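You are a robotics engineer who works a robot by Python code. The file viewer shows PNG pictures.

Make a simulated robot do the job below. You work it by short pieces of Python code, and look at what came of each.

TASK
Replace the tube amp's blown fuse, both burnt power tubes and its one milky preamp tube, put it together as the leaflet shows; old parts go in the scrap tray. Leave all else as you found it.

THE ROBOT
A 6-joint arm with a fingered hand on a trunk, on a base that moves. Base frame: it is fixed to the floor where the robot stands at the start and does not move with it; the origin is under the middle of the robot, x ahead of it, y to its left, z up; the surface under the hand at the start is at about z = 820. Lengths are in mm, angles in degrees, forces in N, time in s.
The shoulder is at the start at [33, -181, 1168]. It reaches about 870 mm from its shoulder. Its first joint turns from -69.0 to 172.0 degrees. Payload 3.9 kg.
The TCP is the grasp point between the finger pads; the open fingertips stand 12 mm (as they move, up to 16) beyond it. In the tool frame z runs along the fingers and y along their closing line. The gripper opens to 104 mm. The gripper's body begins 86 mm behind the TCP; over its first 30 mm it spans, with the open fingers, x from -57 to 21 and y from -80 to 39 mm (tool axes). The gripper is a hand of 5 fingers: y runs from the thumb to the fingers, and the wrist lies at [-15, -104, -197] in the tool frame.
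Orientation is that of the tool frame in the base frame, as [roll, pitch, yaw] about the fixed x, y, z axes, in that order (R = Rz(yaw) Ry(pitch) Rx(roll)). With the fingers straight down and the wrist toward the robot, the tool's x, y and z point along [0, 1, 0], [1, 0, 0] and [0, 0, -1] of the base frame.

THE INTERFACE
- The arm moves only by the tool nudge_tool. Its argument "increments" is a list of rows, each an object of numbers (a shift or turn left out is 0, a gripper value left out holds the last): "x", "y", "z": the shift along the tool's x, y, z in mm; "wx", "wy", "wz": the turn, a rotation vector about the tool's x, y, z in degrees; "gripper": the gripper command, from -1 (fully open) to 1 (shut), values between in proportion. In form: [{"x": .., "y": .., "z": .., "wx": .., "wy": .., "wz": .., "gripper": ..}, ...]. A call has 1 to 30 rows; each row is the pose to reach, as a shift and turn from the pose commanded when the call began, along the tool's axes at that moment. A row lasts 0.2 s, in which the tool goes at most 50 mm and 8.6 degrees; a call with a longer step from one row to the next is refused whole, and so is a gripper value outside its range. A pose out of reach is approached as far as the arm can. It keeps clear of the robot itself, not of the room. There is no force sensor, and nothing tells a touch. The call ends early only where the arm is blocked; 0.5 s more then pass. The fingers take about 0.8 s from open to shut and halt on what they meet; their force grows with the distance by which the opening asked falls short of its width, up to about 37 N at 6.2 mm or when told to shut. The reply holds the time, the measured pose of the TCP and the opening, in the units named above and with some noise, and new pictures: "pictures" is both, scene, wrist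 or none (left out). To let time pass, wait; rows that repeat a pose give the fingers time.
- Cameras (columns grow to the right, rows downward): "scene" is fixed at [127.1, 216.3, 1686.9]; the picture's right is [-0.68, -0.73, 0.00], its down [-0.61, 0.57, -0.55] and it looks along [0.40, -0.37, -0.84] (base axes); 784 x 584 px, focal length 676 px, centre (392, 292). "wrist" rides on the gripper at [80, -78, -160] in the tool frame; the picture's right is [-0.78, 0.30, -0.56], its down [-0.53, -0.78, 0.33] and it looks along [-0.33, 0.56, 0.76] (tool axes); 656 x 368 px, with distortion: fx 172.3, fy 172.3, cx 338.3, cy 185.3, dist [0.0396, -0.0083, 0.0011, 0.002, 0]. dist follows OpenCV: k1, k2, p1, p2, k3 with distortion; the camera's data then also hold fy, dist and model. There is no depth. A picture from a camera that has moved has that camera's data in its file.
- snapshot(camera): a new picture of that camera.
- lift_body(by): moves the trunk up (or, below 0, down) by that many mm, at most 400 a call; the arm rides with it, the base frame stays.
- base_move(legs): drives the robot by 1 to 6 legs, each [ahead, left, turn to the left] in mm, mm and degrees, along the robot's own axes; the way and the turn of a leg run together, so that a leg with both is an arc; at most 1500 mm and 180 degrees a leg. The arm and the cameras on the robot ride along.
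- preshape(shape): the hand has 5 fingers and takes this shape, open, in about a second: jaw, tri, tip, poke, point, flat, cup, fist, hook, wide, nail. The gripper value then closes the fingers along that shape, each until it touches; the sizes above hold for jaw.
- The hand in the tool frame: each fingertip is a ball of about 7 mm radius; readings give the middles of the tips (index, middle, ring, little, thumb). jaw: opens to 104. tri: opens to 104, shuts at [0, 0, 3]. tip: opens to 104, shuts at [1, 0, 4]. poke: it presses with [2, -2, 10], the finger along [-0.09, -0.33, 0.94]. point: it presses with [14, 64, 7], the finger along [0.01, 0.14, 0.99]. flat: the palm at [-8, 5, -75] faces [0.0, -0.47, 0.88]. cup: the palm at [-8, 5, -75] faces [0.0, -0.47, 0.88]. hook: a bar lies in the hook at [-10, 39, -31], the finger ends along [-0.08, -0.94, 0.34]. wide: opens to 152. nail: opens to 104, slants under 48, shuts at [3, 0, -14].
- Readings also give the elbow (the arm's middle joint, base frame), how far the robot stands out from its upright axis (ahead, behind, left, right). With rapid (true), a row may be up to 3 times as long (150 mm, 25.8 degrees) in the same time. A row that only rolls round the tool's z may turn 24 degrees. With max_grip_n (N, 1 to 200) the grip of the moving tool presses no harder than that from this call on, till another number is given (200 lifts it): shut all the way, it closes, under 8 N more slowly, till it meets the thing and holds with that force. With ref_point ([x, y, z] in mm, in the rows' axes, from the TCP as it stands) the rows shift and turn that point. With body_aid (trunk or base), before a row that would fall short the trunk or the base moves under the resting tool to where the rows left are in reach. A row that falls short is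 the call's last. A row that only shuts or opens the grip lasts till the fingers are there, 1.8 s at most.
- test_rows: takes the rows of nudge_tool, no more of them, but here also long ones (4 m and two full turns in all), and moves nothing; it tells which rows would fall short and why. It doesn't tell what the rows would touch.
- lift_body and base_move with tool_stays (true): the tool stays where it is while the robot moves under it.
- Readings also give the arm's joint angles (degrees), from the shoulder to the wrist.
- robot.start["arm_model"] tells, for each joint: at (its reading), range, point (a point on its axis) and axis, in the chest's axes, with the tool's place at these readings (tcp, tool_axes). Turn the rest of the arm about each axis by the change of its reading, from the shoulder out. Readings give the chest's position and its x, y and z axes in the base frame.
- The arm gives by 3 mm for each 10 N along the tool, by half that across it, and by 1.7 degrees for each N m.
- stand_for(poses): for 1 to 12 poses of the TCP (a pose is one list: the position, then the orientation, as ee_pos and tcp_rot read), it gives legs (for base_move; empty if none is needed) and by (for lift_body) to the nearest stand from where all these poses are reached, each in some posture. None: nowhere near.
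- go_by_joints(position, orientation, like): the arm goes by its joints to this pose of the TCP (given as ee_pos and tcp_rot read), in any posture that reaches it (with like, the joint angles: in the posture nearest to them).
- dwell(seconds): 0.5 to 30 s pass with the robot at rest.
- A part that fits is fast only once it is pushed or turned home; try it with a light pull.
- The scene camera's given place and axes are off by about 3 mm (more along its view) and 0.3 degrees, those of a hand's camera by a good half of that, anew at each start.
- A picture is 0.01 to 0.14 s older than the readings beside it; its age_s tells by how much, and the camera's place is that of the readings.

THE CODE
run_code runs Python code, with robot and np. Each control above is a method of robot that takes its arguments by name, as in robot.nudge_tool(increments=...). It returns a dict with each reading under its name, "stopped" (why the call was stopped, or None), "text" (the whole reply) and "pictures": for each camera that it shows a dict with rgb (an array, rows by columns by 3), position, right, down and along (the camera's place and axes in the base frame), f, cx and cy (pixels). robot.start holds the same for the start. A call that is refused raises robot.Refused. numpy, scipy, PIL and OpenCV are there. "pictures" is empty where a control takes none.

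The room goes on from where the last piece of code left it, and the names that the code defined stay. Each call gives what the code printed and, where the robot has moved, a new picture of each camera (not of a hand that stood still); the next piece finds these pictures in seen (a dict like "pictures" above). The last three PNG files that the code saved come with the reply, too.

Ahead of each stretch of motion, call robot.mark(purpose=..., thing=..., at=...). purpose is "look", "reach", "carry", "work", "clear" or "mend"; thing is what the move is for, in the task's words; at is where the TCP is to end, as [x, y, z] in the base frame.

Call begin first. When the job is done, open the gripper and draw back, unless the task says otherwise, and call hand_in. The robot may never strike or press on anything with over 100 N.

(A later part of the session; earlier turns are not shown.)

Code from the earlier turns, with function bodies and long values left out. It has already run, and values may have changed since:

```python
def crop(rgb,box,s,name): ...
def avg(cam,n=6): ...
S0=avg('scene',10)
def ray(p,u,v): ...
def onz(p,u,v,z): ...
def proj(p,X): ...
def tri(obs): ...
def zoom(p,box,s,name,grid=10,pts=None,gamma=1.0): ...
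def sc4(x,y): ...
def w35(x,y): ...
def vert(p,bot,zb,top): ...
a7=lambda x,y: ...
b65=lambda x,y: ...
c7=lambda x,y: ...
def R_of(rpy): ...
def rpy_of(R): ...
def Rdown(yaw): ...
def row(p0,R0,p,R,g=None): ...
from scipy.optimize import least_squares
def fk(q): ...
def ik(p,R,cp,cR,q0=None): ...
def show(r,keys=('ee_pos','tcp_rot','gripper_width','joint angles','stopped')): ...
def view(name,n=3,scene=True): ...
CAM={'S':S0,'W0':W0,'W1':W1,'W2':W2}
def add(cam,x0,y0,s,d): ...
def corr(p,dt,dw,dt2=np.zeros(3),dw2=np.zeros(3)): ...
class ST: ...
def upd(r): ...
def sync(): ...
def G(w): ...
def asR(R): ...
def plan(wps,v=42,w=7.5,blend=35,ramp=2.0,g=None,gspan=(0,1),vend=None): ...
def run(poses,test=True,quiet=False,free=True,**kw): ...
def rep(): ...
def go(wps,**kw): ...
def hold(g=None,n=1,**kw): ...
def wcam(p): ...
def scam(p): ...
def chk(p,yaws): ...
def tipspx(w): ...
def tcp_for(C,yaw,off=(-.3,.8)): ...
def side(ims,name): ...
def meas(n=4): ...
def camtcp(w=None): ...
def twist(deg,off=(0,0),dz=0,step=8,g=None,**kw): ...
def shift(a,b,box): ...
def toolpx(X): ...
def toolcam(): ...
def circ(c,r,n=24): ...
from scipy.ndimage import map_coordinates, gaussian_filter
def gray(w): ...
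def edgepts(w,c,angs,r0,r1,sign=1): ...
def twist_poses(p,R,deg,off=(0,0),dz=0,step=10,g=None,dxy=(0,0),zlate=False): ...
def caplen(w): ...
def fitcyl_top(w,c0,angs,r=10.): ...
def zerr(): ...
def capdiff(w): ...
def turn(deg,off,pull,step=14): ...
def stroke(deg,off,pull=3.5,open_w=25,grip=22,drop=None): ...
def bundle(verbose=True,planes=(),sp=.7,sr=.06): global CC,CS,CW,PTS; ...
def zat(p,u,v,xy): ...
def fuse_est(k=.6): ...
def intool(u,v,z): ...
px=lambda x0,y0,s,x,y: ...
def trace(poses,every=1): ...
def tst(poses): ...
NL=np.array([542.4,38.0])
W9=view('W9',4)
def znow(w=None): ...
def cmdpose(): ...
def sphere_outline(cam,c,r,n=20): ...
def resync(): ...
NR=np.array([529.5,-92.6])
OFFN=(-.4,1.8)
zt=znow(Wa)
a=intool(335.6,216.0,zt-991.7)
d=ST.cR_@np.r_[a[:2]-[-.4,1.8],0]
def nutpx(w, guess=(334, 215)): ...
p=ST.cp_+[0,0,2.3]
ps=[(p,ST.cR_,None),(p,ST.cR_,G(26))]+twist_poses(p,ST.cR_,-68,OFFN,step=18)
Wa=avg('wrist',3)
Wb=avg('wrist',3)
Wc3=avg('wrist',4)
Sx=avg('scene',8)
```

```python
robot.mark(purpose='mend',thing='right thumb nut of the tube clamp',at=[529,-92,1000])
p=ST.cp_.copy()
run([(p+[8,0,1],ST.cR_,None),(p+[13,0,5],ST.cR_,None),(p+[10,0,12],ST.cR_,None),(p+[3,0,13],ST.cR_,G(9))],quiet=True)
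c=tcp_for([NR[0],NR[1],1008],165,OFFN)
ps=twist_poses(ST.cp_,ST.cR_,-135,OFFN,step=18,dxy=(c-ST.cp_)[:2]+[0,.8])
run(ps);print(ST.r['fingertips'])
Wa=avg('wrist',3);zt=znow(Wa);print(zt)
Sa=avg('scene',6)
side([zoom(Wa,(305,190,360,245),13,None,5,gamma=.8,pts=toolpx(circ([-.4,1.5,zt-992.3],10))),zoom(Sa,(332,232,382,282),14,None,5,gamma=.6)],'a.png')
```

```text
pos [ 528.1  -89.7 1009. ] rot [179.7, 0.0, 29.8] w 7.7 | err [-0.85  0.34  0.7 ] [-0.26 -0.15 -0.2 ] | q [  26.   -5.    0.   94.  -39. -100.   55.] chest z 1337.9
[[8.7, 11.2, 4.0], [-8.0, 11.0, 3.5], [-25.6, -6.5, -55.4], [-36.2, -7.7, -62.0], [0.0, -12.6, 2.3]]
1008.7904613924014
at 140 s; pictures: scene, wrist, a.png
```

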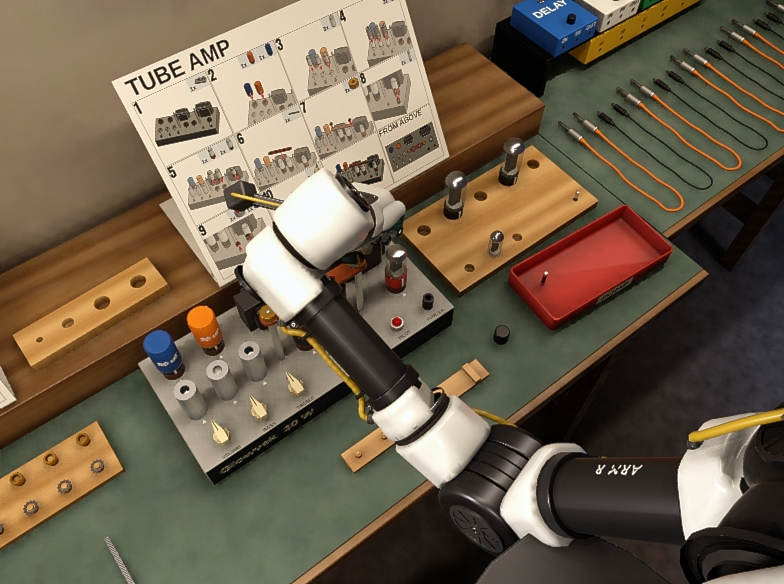

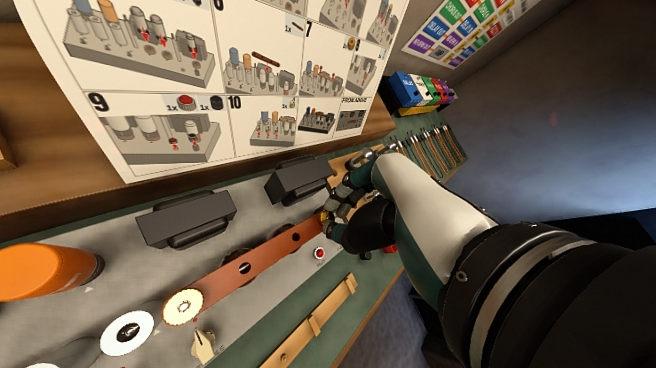

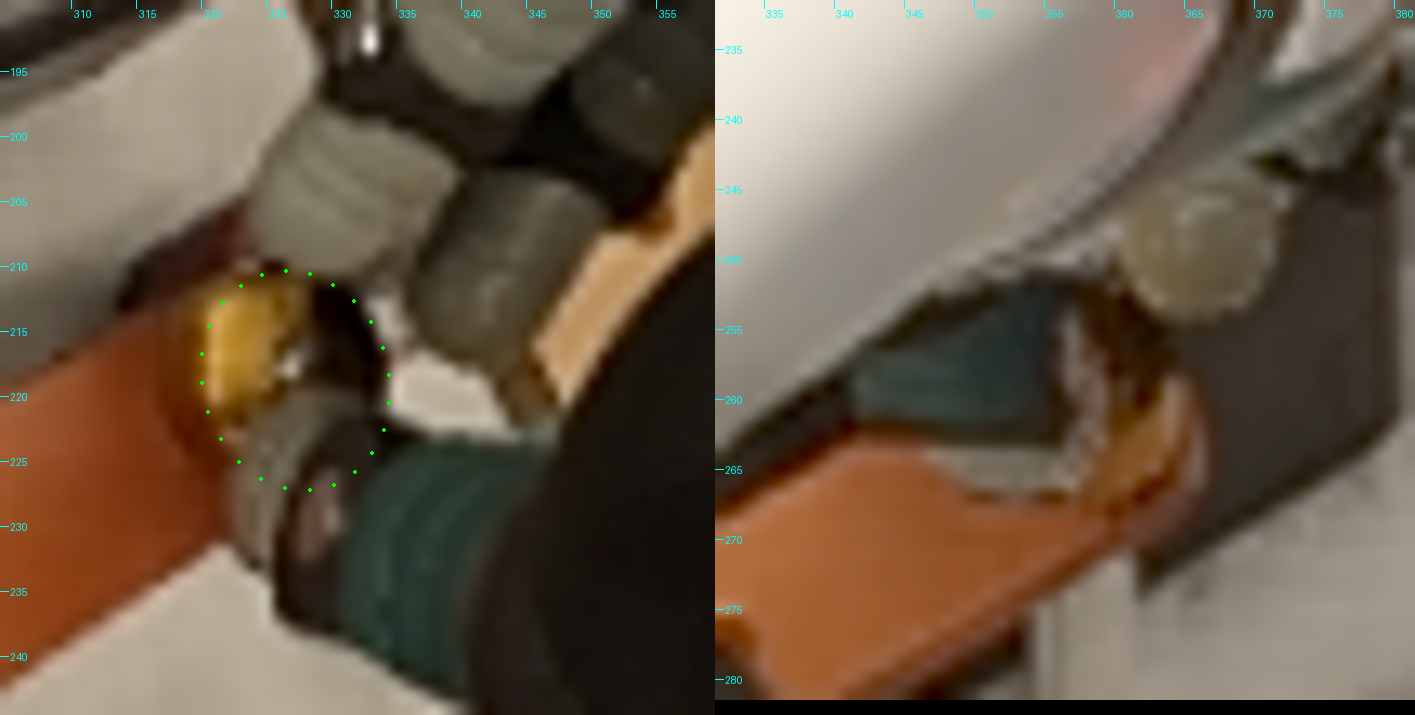

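```python
robot.mark(purpose='work',thing='right thumb nut of the tube clamp',at=[529,-92,1001])
OFFK=(-.1,1.2)
go([(np.r_[ST.cp_[:2],998.],)],v=5,ramp=1);print(ST.r['fingertips'])
Wb=avg('wrist',3);print(znow(Wb))
run(twist_poses(ST.cp_,ST.cR_,140,OFFK,step=12));print(ST.r['fingertips'])
Wc3=avg('wrist',4);Sx=avg('scene',8);print(camtcp(Wc3)[0])
side([zoom(x,(315,195,355,235),12,None,5,gamma=.6) for x in (Wb,Wc3)]+[zoom(Sx,(337,238,377,278),12,None,5,gamma=.6)],'a.png')
```

```text
pos [ 529.8  -91.  1003.9] rot [179.4, -0.1, 30.0] w 9.1 | err [ 0.85 -0.96  5.9 ] [-0.47 -0.39 -0.  ] | q [ 25.  -4.   0.  93. -39. -99.  55.] chest z 1338.8
[[8.7, 11.2, 4.0], [-8.8, 9.5, 1.9], [-25.6, -6.5, -55.4], [-36.2, -7.7, -62.0], [0.3, -13.3, 3.2]]
1003.8160716001735
pos [ 530.   -93.1 1004.9] rot [179.9, 0.7, 169.8] w 7.9 | err [ 0.85 -0.81  6.9 ] [-0.02 -0.71 -0.2 ] | q [  31.   28.    0.   90.   64. -104.  -59.] chest z 1337.8
[[8.7, 11.2, 4.0], [-7.5, 11.0, 4.7], [-25.6, -6.5, -55.4], [-36.2, -7.7, -62.0], [0.3, -13.3, 3.2]]
[ 529.9  -91.8 1005.6]
at 144 s; pictures: scene, wrist, a.png
```

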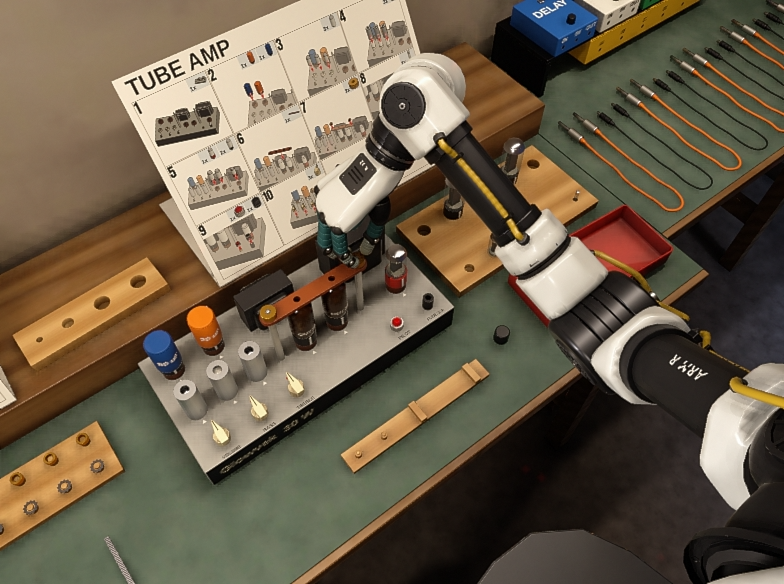

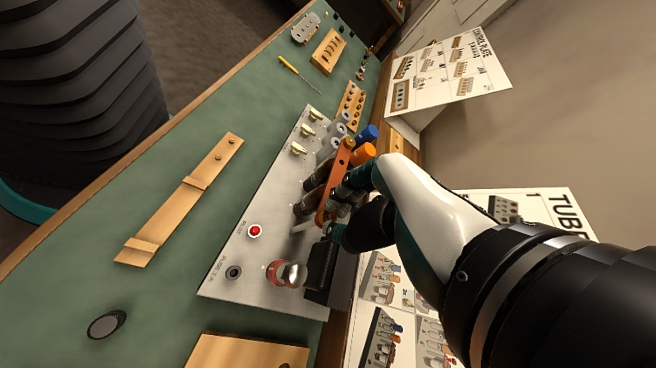

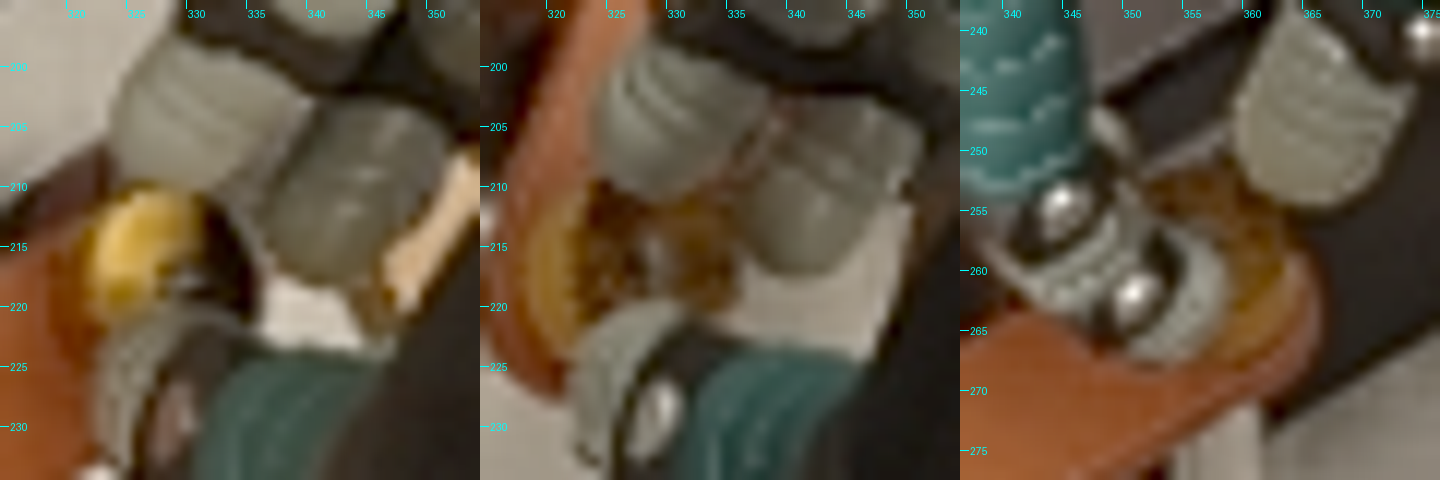

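```python
p=ST.cp_+[0,0,13]
ps=[(ST.cp_+[0,0,7],ST.cR_,None),(p,ST.cR_,None)]+twist_poses(p,ST.cR_,-60,OFFK,step=18)
run(ps)
Sx=avg('scene',10);Wx=avg('wrist',4)
def nutrise(S,c=(356.4,257.8)):
    # centre of the nut's top face in the scene picture, from its colour edge
    f=S['rgb'].astype(float);g=f[...,1]
    out=[]
    for a in list(range(-30,31,15))+list(range(45,136,15))+list(range(150,211,15)):
        d=np.array([np.cos(np.radians(a)),np.sin(np.radians(a))]);r=np.arange(4.5,10,.05)
        P=np.array(c)[None]+r[:,None]*d;v=map_coordinates(g,[P[:,1],P[:,0]],order=3)
        out.append(r[np.argmin(np.gradient(gaussian_filter(v,5)))])
    return np.round(out,1)
print(nutrise(S0));print(nutrise(Sx))
side([zoom(x,(342,244,372,274),20,None,5,gamma=.6) for x in (S0,Sx)],'a.png')
zoom(Wx,(305,195,350,240),14,'b.png',5,gamma=.6)
```

```text
pos [ 528.8  -91.7 1010.4] rot [180.0, 0.3, 109.8] w 8.6 | err [ 0.5  -0.25 -0.6 ] [-0.28 -0.1  -0.2 ] | q [ 17.  22.   0. 112.  28. -90.  -3.] chest z 1337.7
[7.4 7.6 8.  7.3 7.1 7.1 6.6 6.7 6.8 7.1 7.  7.6 7.6 7.3 7.8 7.4 8.9]
[8.6 9.5 8.1 7.7 9.3 6.4 6.3 6.5 6.8 6.9 6.5 7.  7.4 7.3 6.6 5.  9.7]
at 146 s; pictures: scene, wrist, a.png, b.png
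```

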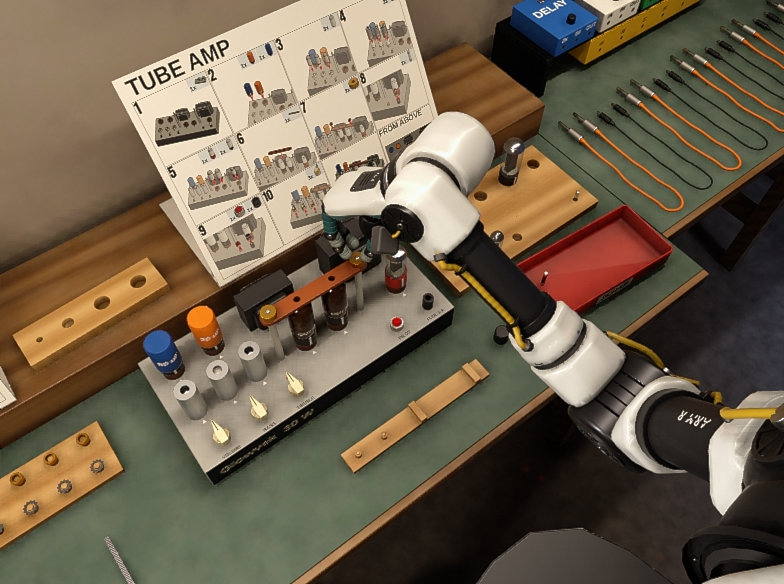

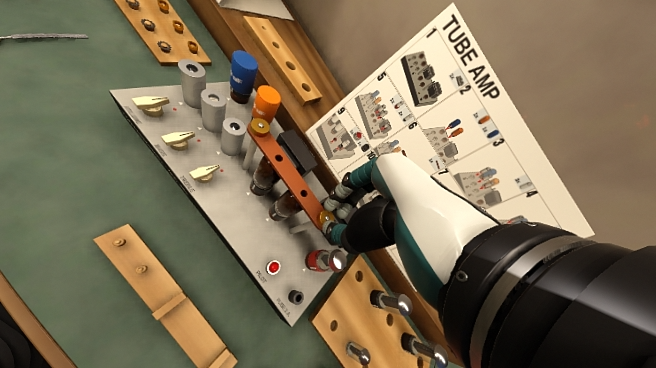

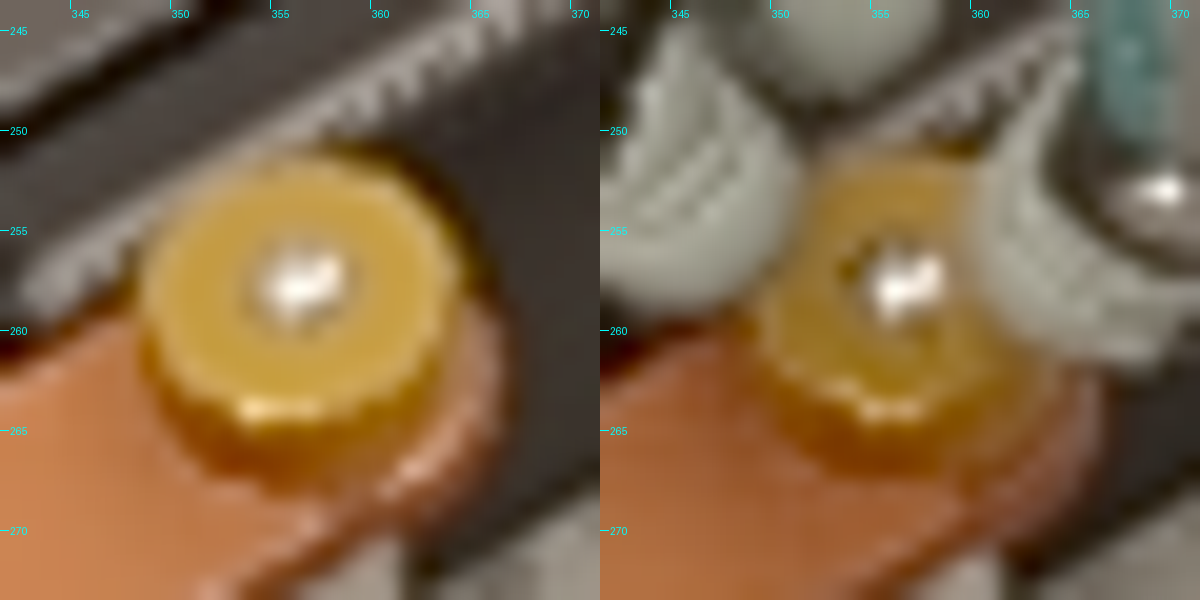

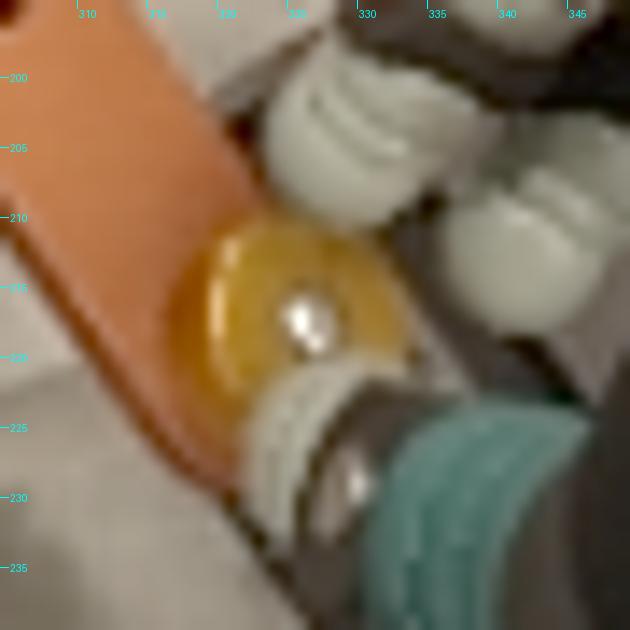

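```python
def press_stroke(deg,zpress,zup,off=OFFK,back=None):
    # swing back lifted, press the tips on the rim, turn, lift
    back=-deg if back is None else back
    ps=twist_poses(ST.cp_,ST.cR_,back,off,step=20) if back else [(ST.cp_,ST.cR_,None)]
    p,R,_=ps[-1]
    ps+=[(np.r_[p[:2],(p[2]+zpress)/2],R,None),(np.r_[p[:2],zpress],R,None)]
    ps+=twist_poses(ps[-1][0],R,deg,off,step=14)
    run(ps);z=znow()
    p=ST.cp_
    return z
def lift_to(z):
    p=ST.cp_;run([(np.r_[p[:2],(p[2]+z)/2],ST.cR_,None),(np.r_[p[:2],z],ST.cR_,None)],quiet=True,test=False)
for i in range(3):
    z=press_stroke(140,1000.8+.4*i,1011,back=-80 if i==0 else -140);print('contact z',round(z,1))
    lift_to(1012)
    if np.linalg.norm((ST.p-ST.cp_)[:2])>4: break
Sx=avg('scene',8);Wx=avg('wrist',4)
side([zoom(x,(342,244,372,274),20,None,5,gamma=.6) for x in (S0,Sx)],'a.png')
zoom(Wx,(305,195,350,240),14,'b.png',5,gamma=.6)
```

```text
pos [ 528.6  -93.5 1005.9] rot [-179.9, 0.5, 169.6] w 9.6 | err [-0.55 -1.21  5.1 ] [-0.19 -0.47 -0.4 ] | q [  31.   28.    0.   90.   64. -104.  -58.] chest z 1338.0
contact z 1005.7
pos [ 529.5  -92.2 1003. ] rot [-179.9, 0.2, 170.1] w 9.1 | err [0.35 0.09 1.8 ] [-0.13 -0.18  0.1 ] | q [  31.   28.    0.   89.   64. -105.  -59.] chest z 1337.5
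contact z 1002.8
pos [ 528.7  -93.8 1006.5] rot [180.0, 0.2, 169.6] w 9.0 | err [-0.45 -1.51  4.9 ] [-0.04 -0.2  -0.4 ] | q [  31.   28.    0.   89.   64. -105.  -58.] chest z 1338.4
contact z 1007.0
at 163 s; pictures: scene, wrist, a.png, b.png
```

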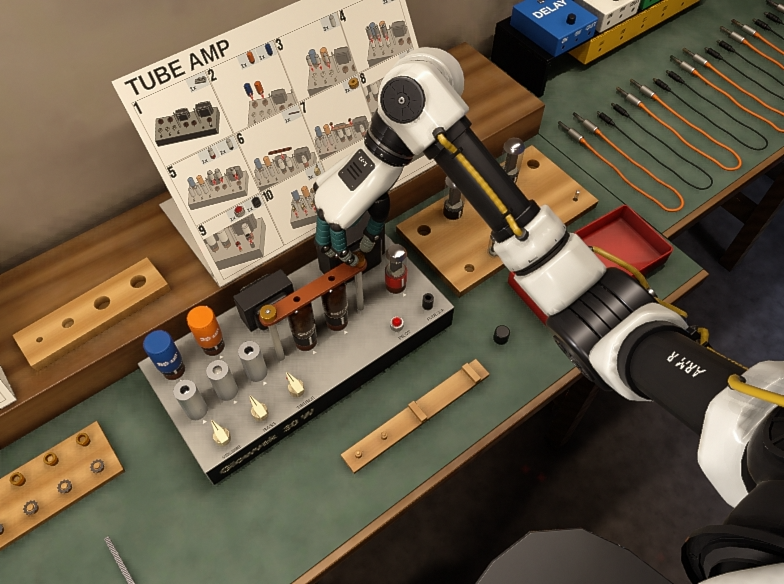

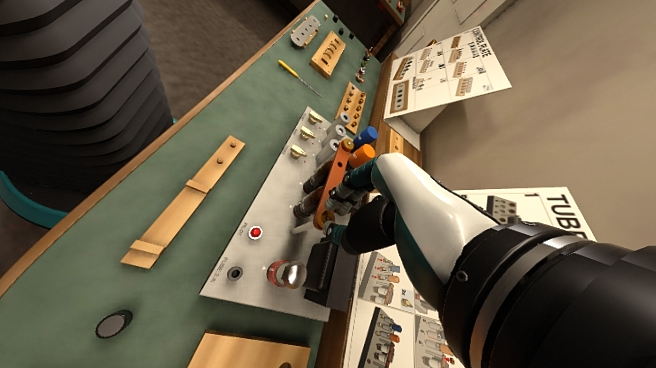

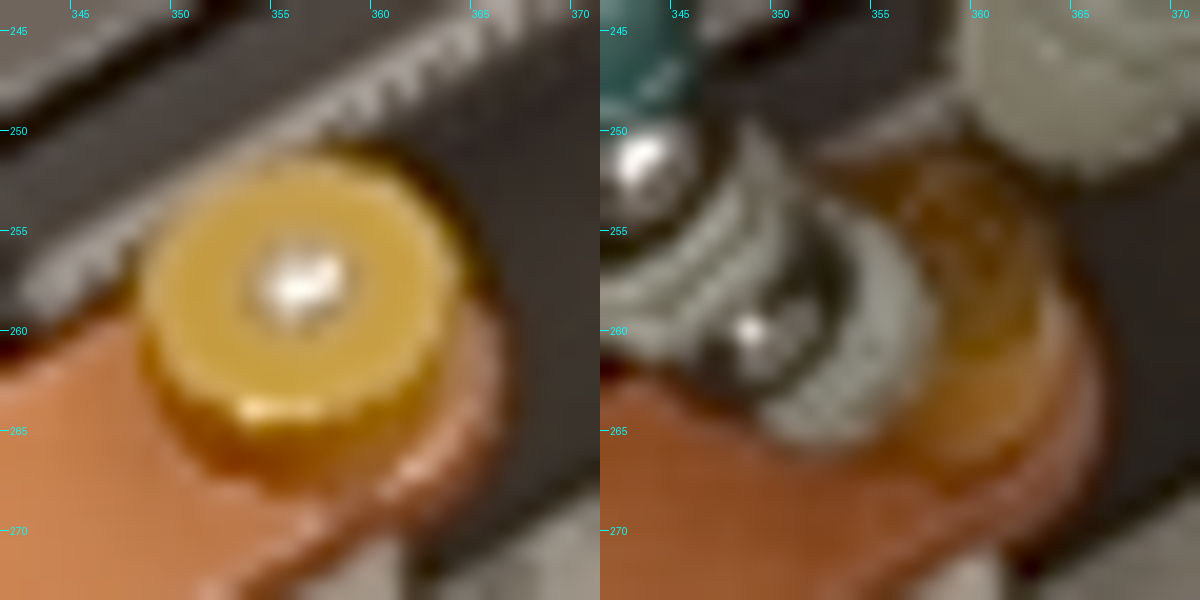

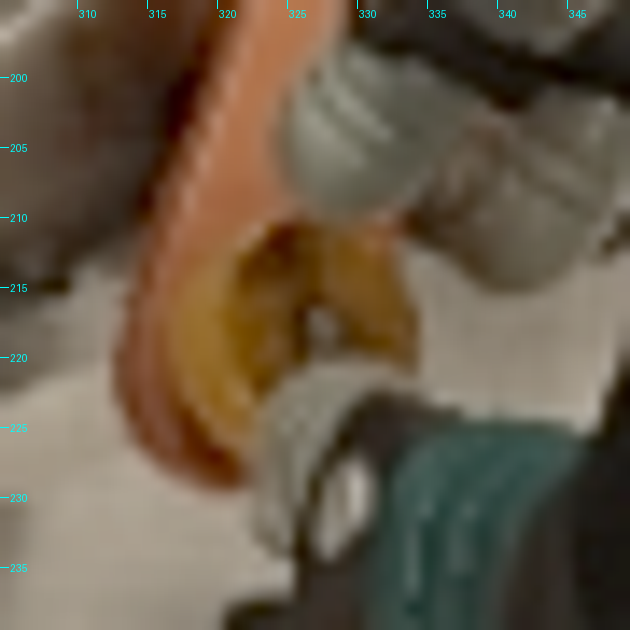

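```python
ps=twist_poses(ST.cp_,ST.cR_,-118,OFFK,step=20)
n=len(ps);ps=[(p,R,G(9+(27-9)*(i+1)/n)) for i,(p,R,g) in enumerate(ps)]
p,R,_=ps[-1];p=p+R@np.array([0,-.5,0])
ps+=[(np.r_[p[:2],z],R,None) for z in (1007,1000,996.5)]
run(ps)
Wa=avg('wrist',3)
hold(g=G(13.5));print(ST.r['fingertips'])
Wb=avg('wrist',3);print(znow(Wb))
turn(42,OFFN,4.0,step=10);print(ST.r['fingertips'])
Wc3=avg('wrist',4);Sx=avg('scene',8);print('zerr',zerr())
side([zoom(x,(315,195,355,235),12,None,5,gamma=.6) for x in (Wa,Wb,Wc3)],'a.png')
side([zoom(x,(342,244,372,274),20,None,5,gamma=.6) for x in (S0,Sx)],'b.png')
```

```text
pos [528.1 -88.9 996.4] rot [-179.9, 0.3, 52.2] w 25.5 | err [-0.08  1.1  -0.1 ] [-0.18  0.26  0.2 ] | q [ 20.  -1.   0. 102. -27. -93.  37.] chest z 1338.2
pos [528.5 -91.1 995.9] rot [-179.9, 0.3, 52.2] w 14.8 | err [ 0.32 -1.1  -0.6 ] [-0.18  0.26  0.2 ] | q [ 20.  -1.   0. 102. -27. -93.  37.] chest z 1338.2
[[10.4, 12.9, 4.2], [-7.6, 14.1, 2.3], [-25.0, -6.5, -62.1], [-36.8, -7.9, -67.4], [0.8, -13.1, 2.5]]
996.2555691826474
pos [527.2 -90.7 999.6] rot [179.9, 0.1, 94.1] w 13.5 | err [-0.33  0.45 -0.9 ] [-0.09 -0.11  0.1 ] | q [ 16.  14.   0. 111.  11. -90.   8.] chest z 1338.9
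[[8.9, 13.6, 5.1], [-8.1, 14.8, 5.2], [-24.8, -5.8, -62.8], [-35.9, -7.2, -68.7], [0.3, -14.6, 3.0]]
zerr -0.924000610783196
at 168 s; pictures: scene, wrist, a.png, b.png
```

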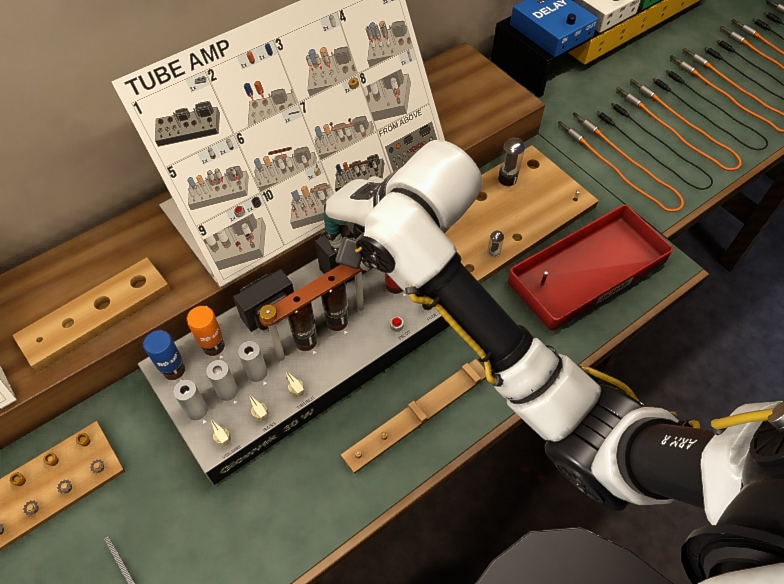

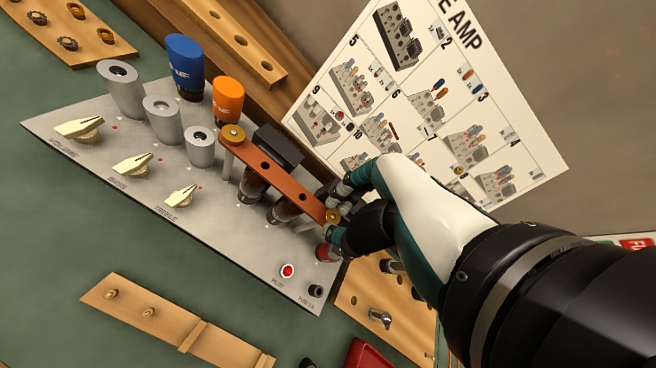

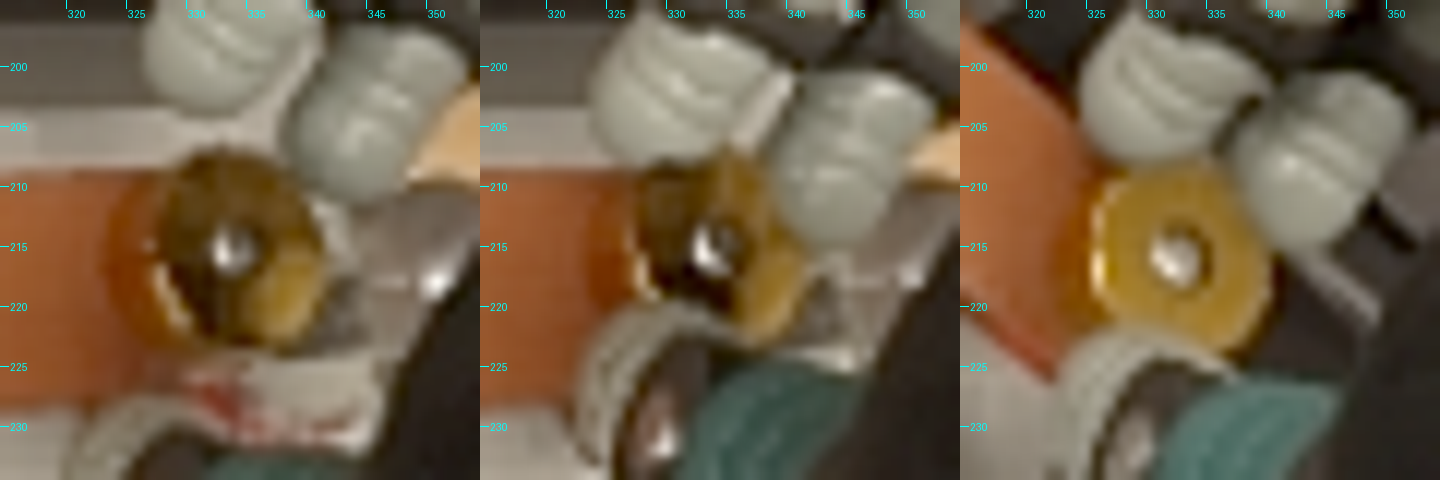

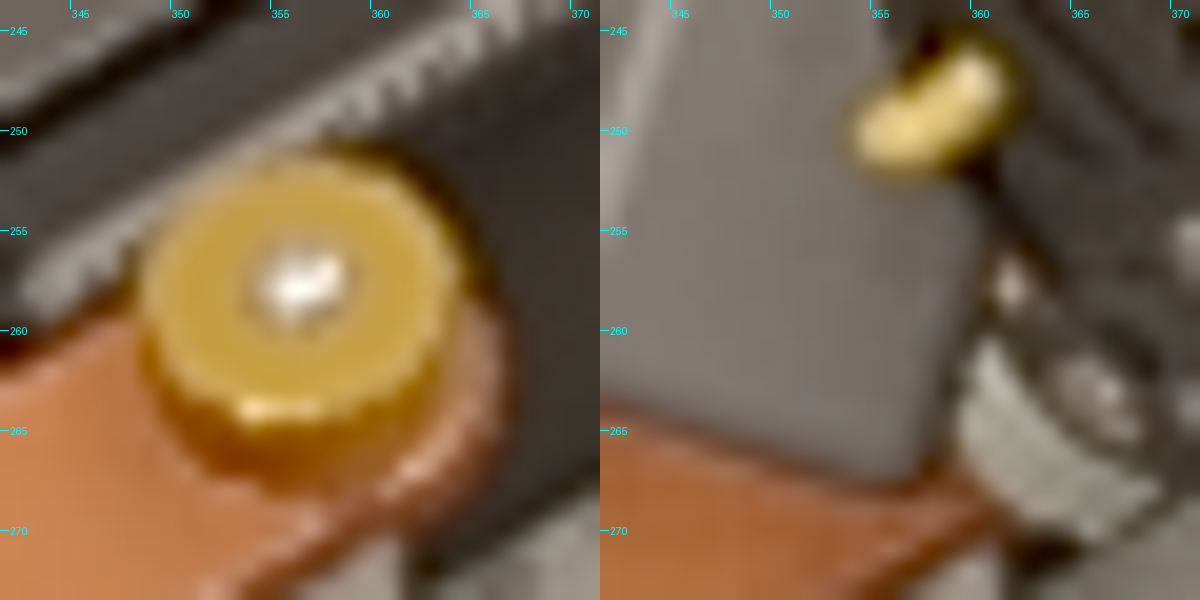

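```python
def to_press(back,zup=1012.):
    # from the side grip: open a little, rise, close to the narrow set while swinging back
    p=ST.cp_.copy();ps=[(p,ST.cR_,G(20)),(np.r_[p[:2],(p[2]+zup)/2],ST.cR_,None),(np.r_[p[:2],zup],ST.cR_,None)]
    if back:
        tw=twist_poses(ps[-1][0],ST.cR_,back,OFFK,step=20);n=len(tw)
        ps+=[(a,R,G(20-11*(i+1)/n)) for i,(a,R,g) in enumerate(tw)]
    run(ps,quiet=True)
to_press(-64)
ST.cp_=ST.cp_.copy()
for i in range(2):
    z=press_stroke(140,1002.+.4*i,1012,back=0 if i==0 else -140);print('contact z',round(z,1))
    lift_to(1013)
def to_grip(back,zg):
    ps=twist_poses(ST.cp_,ST.cR_,back,OFFK,step=20)
    n=len(ps);ps=[(p,R,G(9+(27-9)*(i+1)/n)) for i,(p,R,g) in enumerate(ps)]
    p,R,_=ps[-1];z0=p[2]
    ps+=[(np.r_[p[:2],z0+(zg-z0)*f],R,None) for f in (.3,.75,1)]
    run(ps)
to_grip(-118,996.5)
Wa=avg('wrist',3)
hold(g=G(13));print(ST.r['fingertips'])
Wb=avg('wrist',3);print(znow(Wb))
turn(42,OFFN,4.0,step=10);print(ST.r['fingertips'])
Wc3=avg('wrist',4);print('zerr',zerr())
side([zoom(x,(315,195,355,235),12,None,5,gamma=.6) for x in (Wa,Wb,Wc3)],'a.png')
```

```text
pos [ 530.   -90.9 1004.2] rot [179.9, 0.2, 169.9] w 9.0 | err [1.57 1.44 2.2 ] [ 0.06 -0.21 -0.1 ] | q [  31.   28.    0.   90.   64. -105.  -58.] chest z 1338.1
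contact z 1004.3
pos [ 529.6  -93.2 1007. ] rot [179.9, 0.6, 169.5] w 9.6 | err [ 1.17 -0.86  4.6 ] [-0.01 -0.61 -0.5 ] | q [  31.   28.    0.   90.   64. -104.  -58.] chest z 1337.2
contact z 1007.6
pos [528.5 -90.2 996.7] rot [179.9, -0.1, 51.8] w 26.4 | err [0.65 0.15 0.2 ] [ 0.02 -0.14 -0.2 ] | q [ 20.  -1.   0. 102. -26. -94.  37.] chest z 1337.7
pos [528.3 -90.2 996.3] rot [179.9, -0.1, 51.8] w 14.7 | err [ 0.45  0.15 -0.2 ] [ 0.02 -0.14 -0.2 ] | q [ 20.  -1.   0. 102. -26. -93.  37.] chest z 1337.7
[[9.0, 14.6, 4.5], [-8.9, 12.1, 3.1], [-25.2, -6.9, -63.4], [-35.9, -7.9, -68.4], [-0.1, -14.0, 2.0]]
996.6717854339153
pos [ 528.4  -92.1 1001. ] rot [-179.9, 0.5, 93.7] w 14.4 | err [ 1.2 -0.6  0.5] [-0.51  0.07 -0.3 ] | q [ 16.  14.   0. 111.  11. -90.   7.] chest z 1337.4
[[9.0, 14.6, 4.5], [-8.6, 13.1, 3.7], [-24.8, -3.7, -64.8], [-35.1, -5.1, -70.1], [1.2, -12.3, 2.8]]
zerr -0.3843615864552703
at 186 s; pictures: scene, wrist, a.png
```

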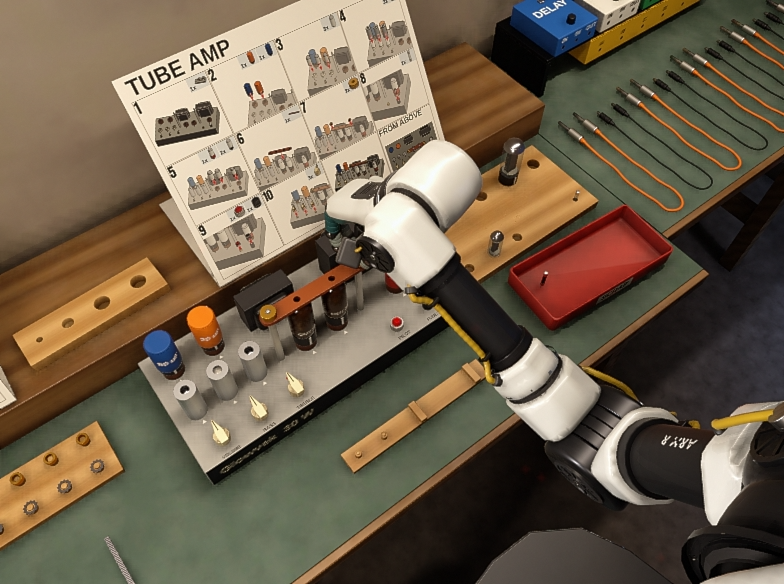

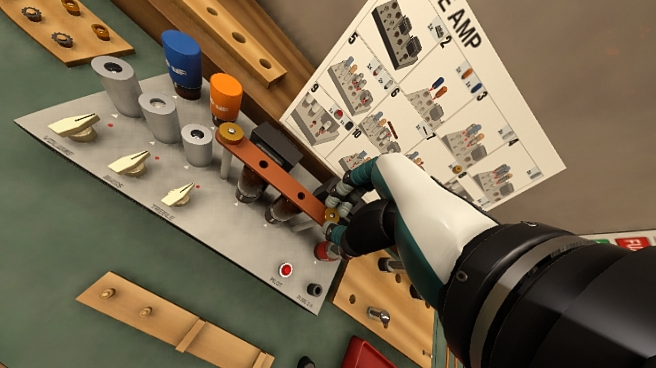

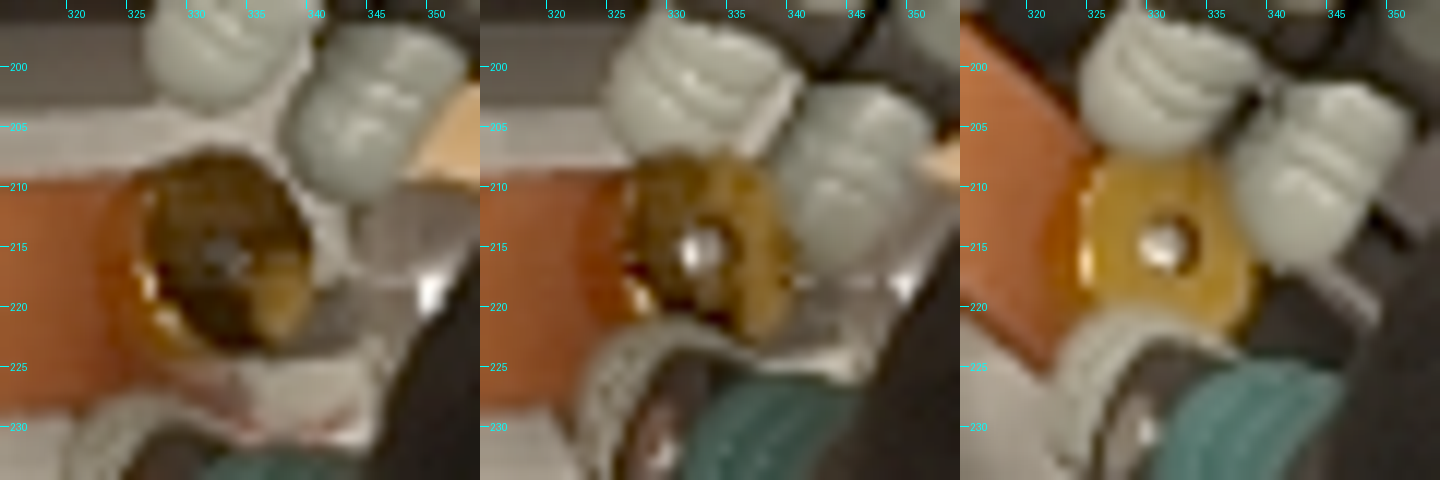

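```python
def ringfit(w,cam,c0,z,r,angs,sign=1,chan=None,rr=2.2):
    # fit a horizontal circle (centre) at height z in the frame of cam to the strongest colour edge
    f=w['rgb'].astype(float);c=np.array(c0,float)
    for it in range(2):
        X=[]
        for a in np.radians(angs):
            rs=np.arange(r-rr,r+rr,.05);P3=np.stack([c[0]+rs*np.cos(a),c[1]+rs*np.sin(a),z+0*rs],1);P=proj(cam,P3)
            v=np.stack([gaussian_filter(map_coordinates(f[...,k]**.7,[P[:,1],P[:,0]],order=3),5) for k in range(3)],1)
            d=np.linalg.norm(np.gradient(v,axis=0),axis=1) if chan is None else sign*np.gradient(v@np.array(chan))
            X.append(P3[np.argmax(d[5:-5])+5,:2])
        X=np.array(X);s=least_squares(lambda q:np.linalg.norm(X-q,axis=1)-r,c,loss='soft_l1',f_scale=.2);c=s.x
    return c,np.median(np.abs(s.fun)),np.median(s.fun)
def nut_height(w,hole,nut):
    cam=wcam(w)
    h,e,b=ringfit(w,cam,PTS[hole][:2],983.1,4.5,range(0,360,15))
    ax=nut+(h-PTS[hole][:2])
    best=[]
    c,e2,b2=ringfit(w,cam,ax,993.,10,range(0,360,10),chan=(0,1,0),sign=-1,rr=3)
    o=cam['position'];d=(np.r_[c,993.]-o);t=np.dot(ax-o[:2],d[:2])/np.dot(d[:2],d[:2]);P=o+t*d
    return round(P[2],2),round(e,2),round(b,2),round(e2,2),round(b2,2),np.round(P[:2]-ax,1)
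for nm,w in (('W9',W9),('Wn',CAM['Wn']),('Wx',Wx),('Wa',Wa),('Wb',Wb),('Wc3',Wc3)): print(nm,nut_height(w,'hole2',NR),nut_height(w,'hole1',NL))
```

```text
W9 (np.float64(991.49), np.float64(0.17), np.float64(-0.17), np.float64(0.41), np.float64(-0.32), array([-0.1,  0. ])) (np.float64(993.0), np.float64(0.1), np.float64(-0.04), np.float64(0.3), np.float64(-0.3), array([0.1, 0.1]))
Wn (np.float64(992.45), np.float64(0.14), np.float64(-0.12), np.float64(0.47), np.float64(-0.18), array([ 0.2, -0.1])) (np.float64(994.03), np.float64(0.06), np.float64(-0.03), np.float64(0.2), np.float64(-0.2), array([0.4, 0.4]))
Wx (np.float64(988.0), np.float64(1.01), np.float64(0.12), np.float64(0.76), np.float64(-0.11), array([-0.9,  1.2])) (np.float64(992.93), np.float64(0.26), np.float64(-0.26), np.float64(0.92), np.float64(0.82), array([-0.1,  0. ]))
Wa (np.float64(992.63), np.float64(0.11), np.float64(-0.09), np.float64(0.66), np.float64(-0.19), array([-1.3, -0.1])) (np.float64(994.68), np.float64(0.28), np.float64(-0.28), np.float64(0.31), np.float64(-0.31), array([-0.1,  0.2]))
Wb (np.float64(993.98), np.float64(0.1), np.float64(-0.03), np.float64(0.93), np.float64(-0.42), array([-0.2, -0. ])) (np.float64(993.62), np.float64(0.39), np.float64(-0.39), np.float64(0.31), np.float64(-0.31), array([-0.2,  0.3]))
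Wc3 (np.float64(992.85), np.float64(0.14), np.float64(-0.14), np.float64(1.0), np.float64(-0.55), array([-0.7, -0.8])) (np.float64(992.96), np.float64(0.15), np.float64(-0.15), np.float64(0.26), np.float64(-0.26), array([ 0., -0.]))
at 186 s; pictures: none, as the robot has not moved
```

```python
to_press(-64,1013.)
for i in range(2):
    z=press_stroke(140,1001.5+.3*i,1013,back=0 if i==0 else -140);print('contact z',round(z,1),ST.r['fingertips'][0],ST.r['fingertips'][1],ST.r['fingertips'][4])
    lift_to(1014)
to_grip(-118,996.0)
Wa=avg('wrist',3)
hold(g=G(11.5));print(ST.r['fingertips'])
Wb=avg('wrist',3);print(znow(Wb))
turn(42,OFFN,4.0,step=10);print(ST.r['fingertips'])
Wc3=avg('wrist',4);print('zerr',zerr())
side([zoom(x,(315,195,355,235),12,None,5,gamma=.6) for x in (Wa,Wb,Wc3)],'a.png')
```

```text
pos [ 529.3  -91.4 1003.7] rot [179.8, 0.4, 169.7] w 7.7 | err [1.2  1.28 2.2 ] [ 0.13 -0.43 -0.3 ] | q [  31.   28.    0.   90.   64. -104.  -58.] chest z 1337.8
contact z 1004.1 [8.9, 11.8, 3.9] [-9.1, 12.5, 3.8] [-1.2, -12.7, 2.7]
pos [ 529.8  -92.7 1007.8] rot [-179.9, 0.6, 169.7] w 8.2 | err [ 1.7  -0.02  6.  ] [-0.2  -0.57 -0.3 ] | q [  31.   28.    0.   90.   64. -105.  -58.] chest z 1338.6
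contact z 1008.1 [9.3, 11.0, 4.8] [-9.0, 10.3, 2.9] [0.5, -12.1, 3.0]
pos [526.1 -88.8 995.9] rot [179.9, 0.3, 52.0] w 26.8 | err [-1.42  1.9  -0.1 ] [-0.3   0.11  0.  ] | q [ 20.  -1.   0. 102. -27. -93.  37.] chest z 1337.7
pos [526.  -89.2 996.1] rot [179.9, 0.3, 52.0] w 14.8 | err [-1.52  1.5   0.1 ] [-0.3   0.11  0.  ] | q [ 20.  -1.   0. 102. -27. -93.  37.] chest z 1337.7
[[8.2, 16.2, 4.3], [-8.6, 12.2, 3.3], [-23.8, -6.8, -61.1], [-35.6, -8.2, -66.9], [0.2, -12.5, 2.4]]
996.0710841429318
pos [527.  -92.6 997.6] rot [180.0, 0.3, 93.6] w 12.3 | err [ 0.13 -0.75 -2.4 ] [-0.3  -0.02 -0.4 ] | q [ 15.  14.   0. 112.  11. -89.   8.] chest z 1338.0
[[8.8, 15.1, 4.0], [-9.3, 13.2, 4.0], [-25.1, -4.7, -66.1], [-36.8, -6.4, -71.4], [-0.3, -13.4, 2.2]]
zerr -1.922176015483501
at 205 s; pictures: scene, wrist, a.png
```

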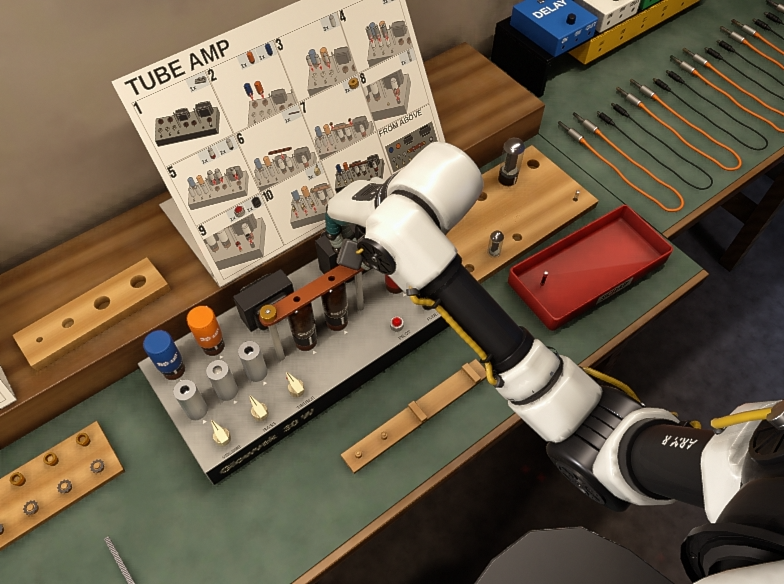

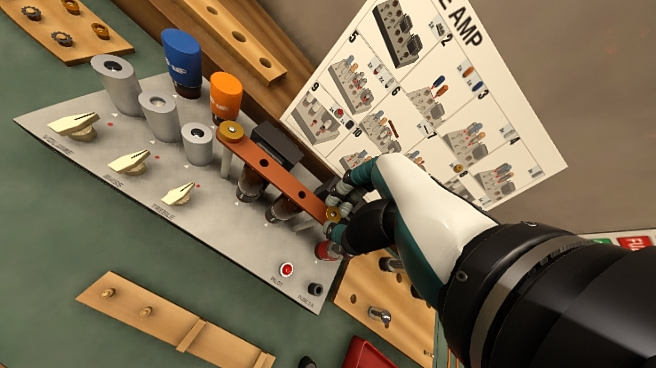

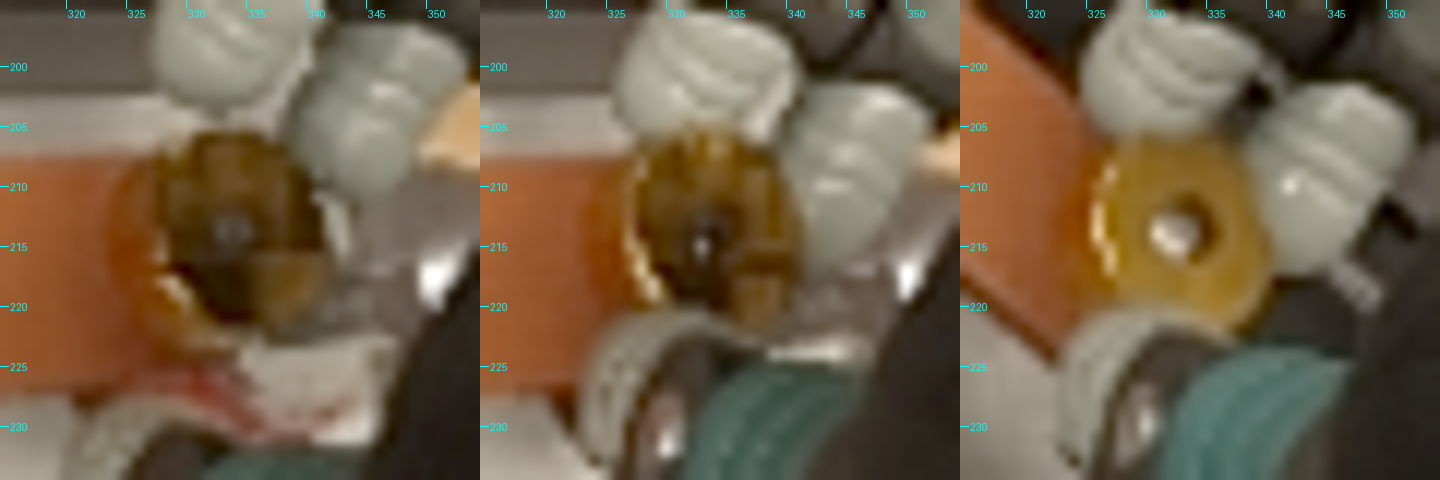

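```python
def side_stroke(deg,back,zg,pull,wg=11.5,off=OFFN,wo=25,dxy=(0,0)):
    p=np.r_[ST.cp_[:2],zg]
    ps=[(p,ST.cR_,None),(p,ST.cR_,G(wo))]+twist_poses(p,ST.cR_,back,off,step=20,dxy=dxy)
    run(ps,quiet=True);wa=avg('wrist',2)
    hold(g=G(wg),quiet=True);wb=avg('wrist',2)
    turn(deg,off,pull,step=13);wc=avg('wrist',3)
    print('zerr',round(zerr(),1),[ST.r['fingertips'][i] for i in (0,1,4)])
    return wa,wb,wc
d=ST.cR_@np.array([.6,1.2,0])
ws=side_stroke(125,-56,999.5,2.0,dxy=d[:2])
side([zoom(x,(315,195,355,235),12,None,5,gamma=.6) for x in ws],'a.png')
```

```text
pos [ 528.8  -92.1 1003.5] rot [-180.0, 0.6, 162.7] w 12.8 | err [-0.14  0.95  2.  ] [-0.18 -0.57 -0.3 ] | q [  28.   29.    0.   94.   63. -100.  -52.] chest z 1337.3
zerr 2.1 [[8.9, 11.2, 3.6], [-9.1, 13.3, 3.4], [-0.4, -7.2, -0.1]]
at 211 s; pictures: scene, wrist, a.png
```

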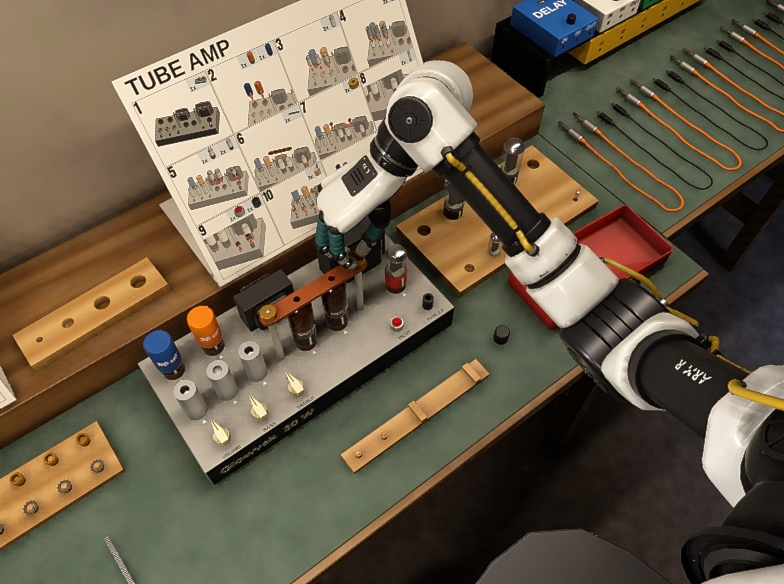

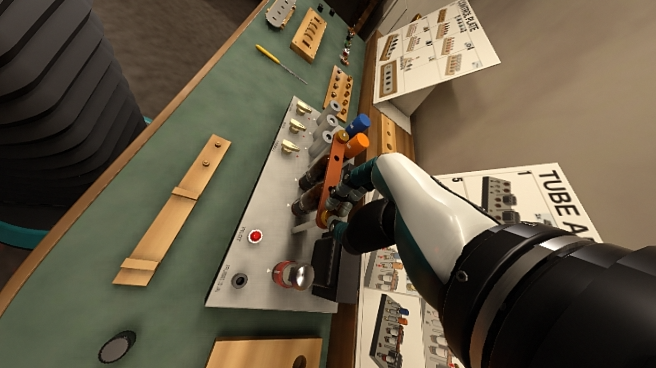

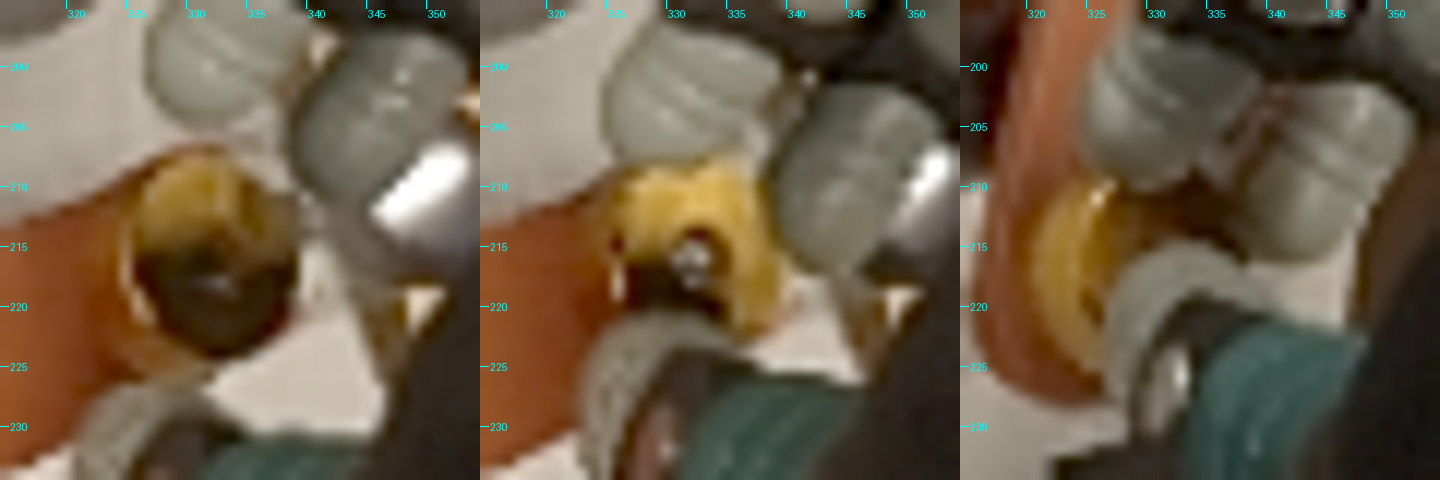

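```python
p=ST.cp_.copy()
ps=[(p+[0,0,4],ST.cR_,G(18)),(p+[0,0,10],ST.cR_,G(26))]+twist_poses(p+[0,0,10],ST.cR_,-48,OFFK,step=18)
run(ps)
Sx=avg('scene',10);Wx=avg('wrist',4)
print(nutrise(S0));print(nutrise(Sx,(356.4,256.8)))
c=CC['S']
side([zoom(S0,(342,244,372,274),20,None,5,gamma=.6,pts=proj(c,circ([*NR,991.7],10))),zoom(Sx,(342,244,372,274),20,None,5,gamma=.6,pts=proj(c,circ([*NR,994.7],10)))],'a.png')
zoom(Wx,(305,195,350,240),14,'b.png',5,gamma=.6)
```

```text
pos [ 527.2  -93.7 1011.9] rot [179.9, 0.2, 114.9] w 25.3 | err [-1.05 -1.35  0.4 ] [-0.14 -0.18 -0.1 ] | q [ 17.  24.   0. 111.  33. -89.  -6.] chest z 1337.9
[7.4 7.6 8.  7.3 7.1 7.1 6.6 6.7 6.8 7.1 7.  7.6 7.6 7.3 7.8 7.4 8.9]
[8.  8.  8.  9.1 6.7 6.3 5.8 5.8 5.8 6.1 6.4 6.6 7.3 8.  7.8 9.4 7.9]
at 213 s; pictures: scene, wrist, a.png, b.png
```

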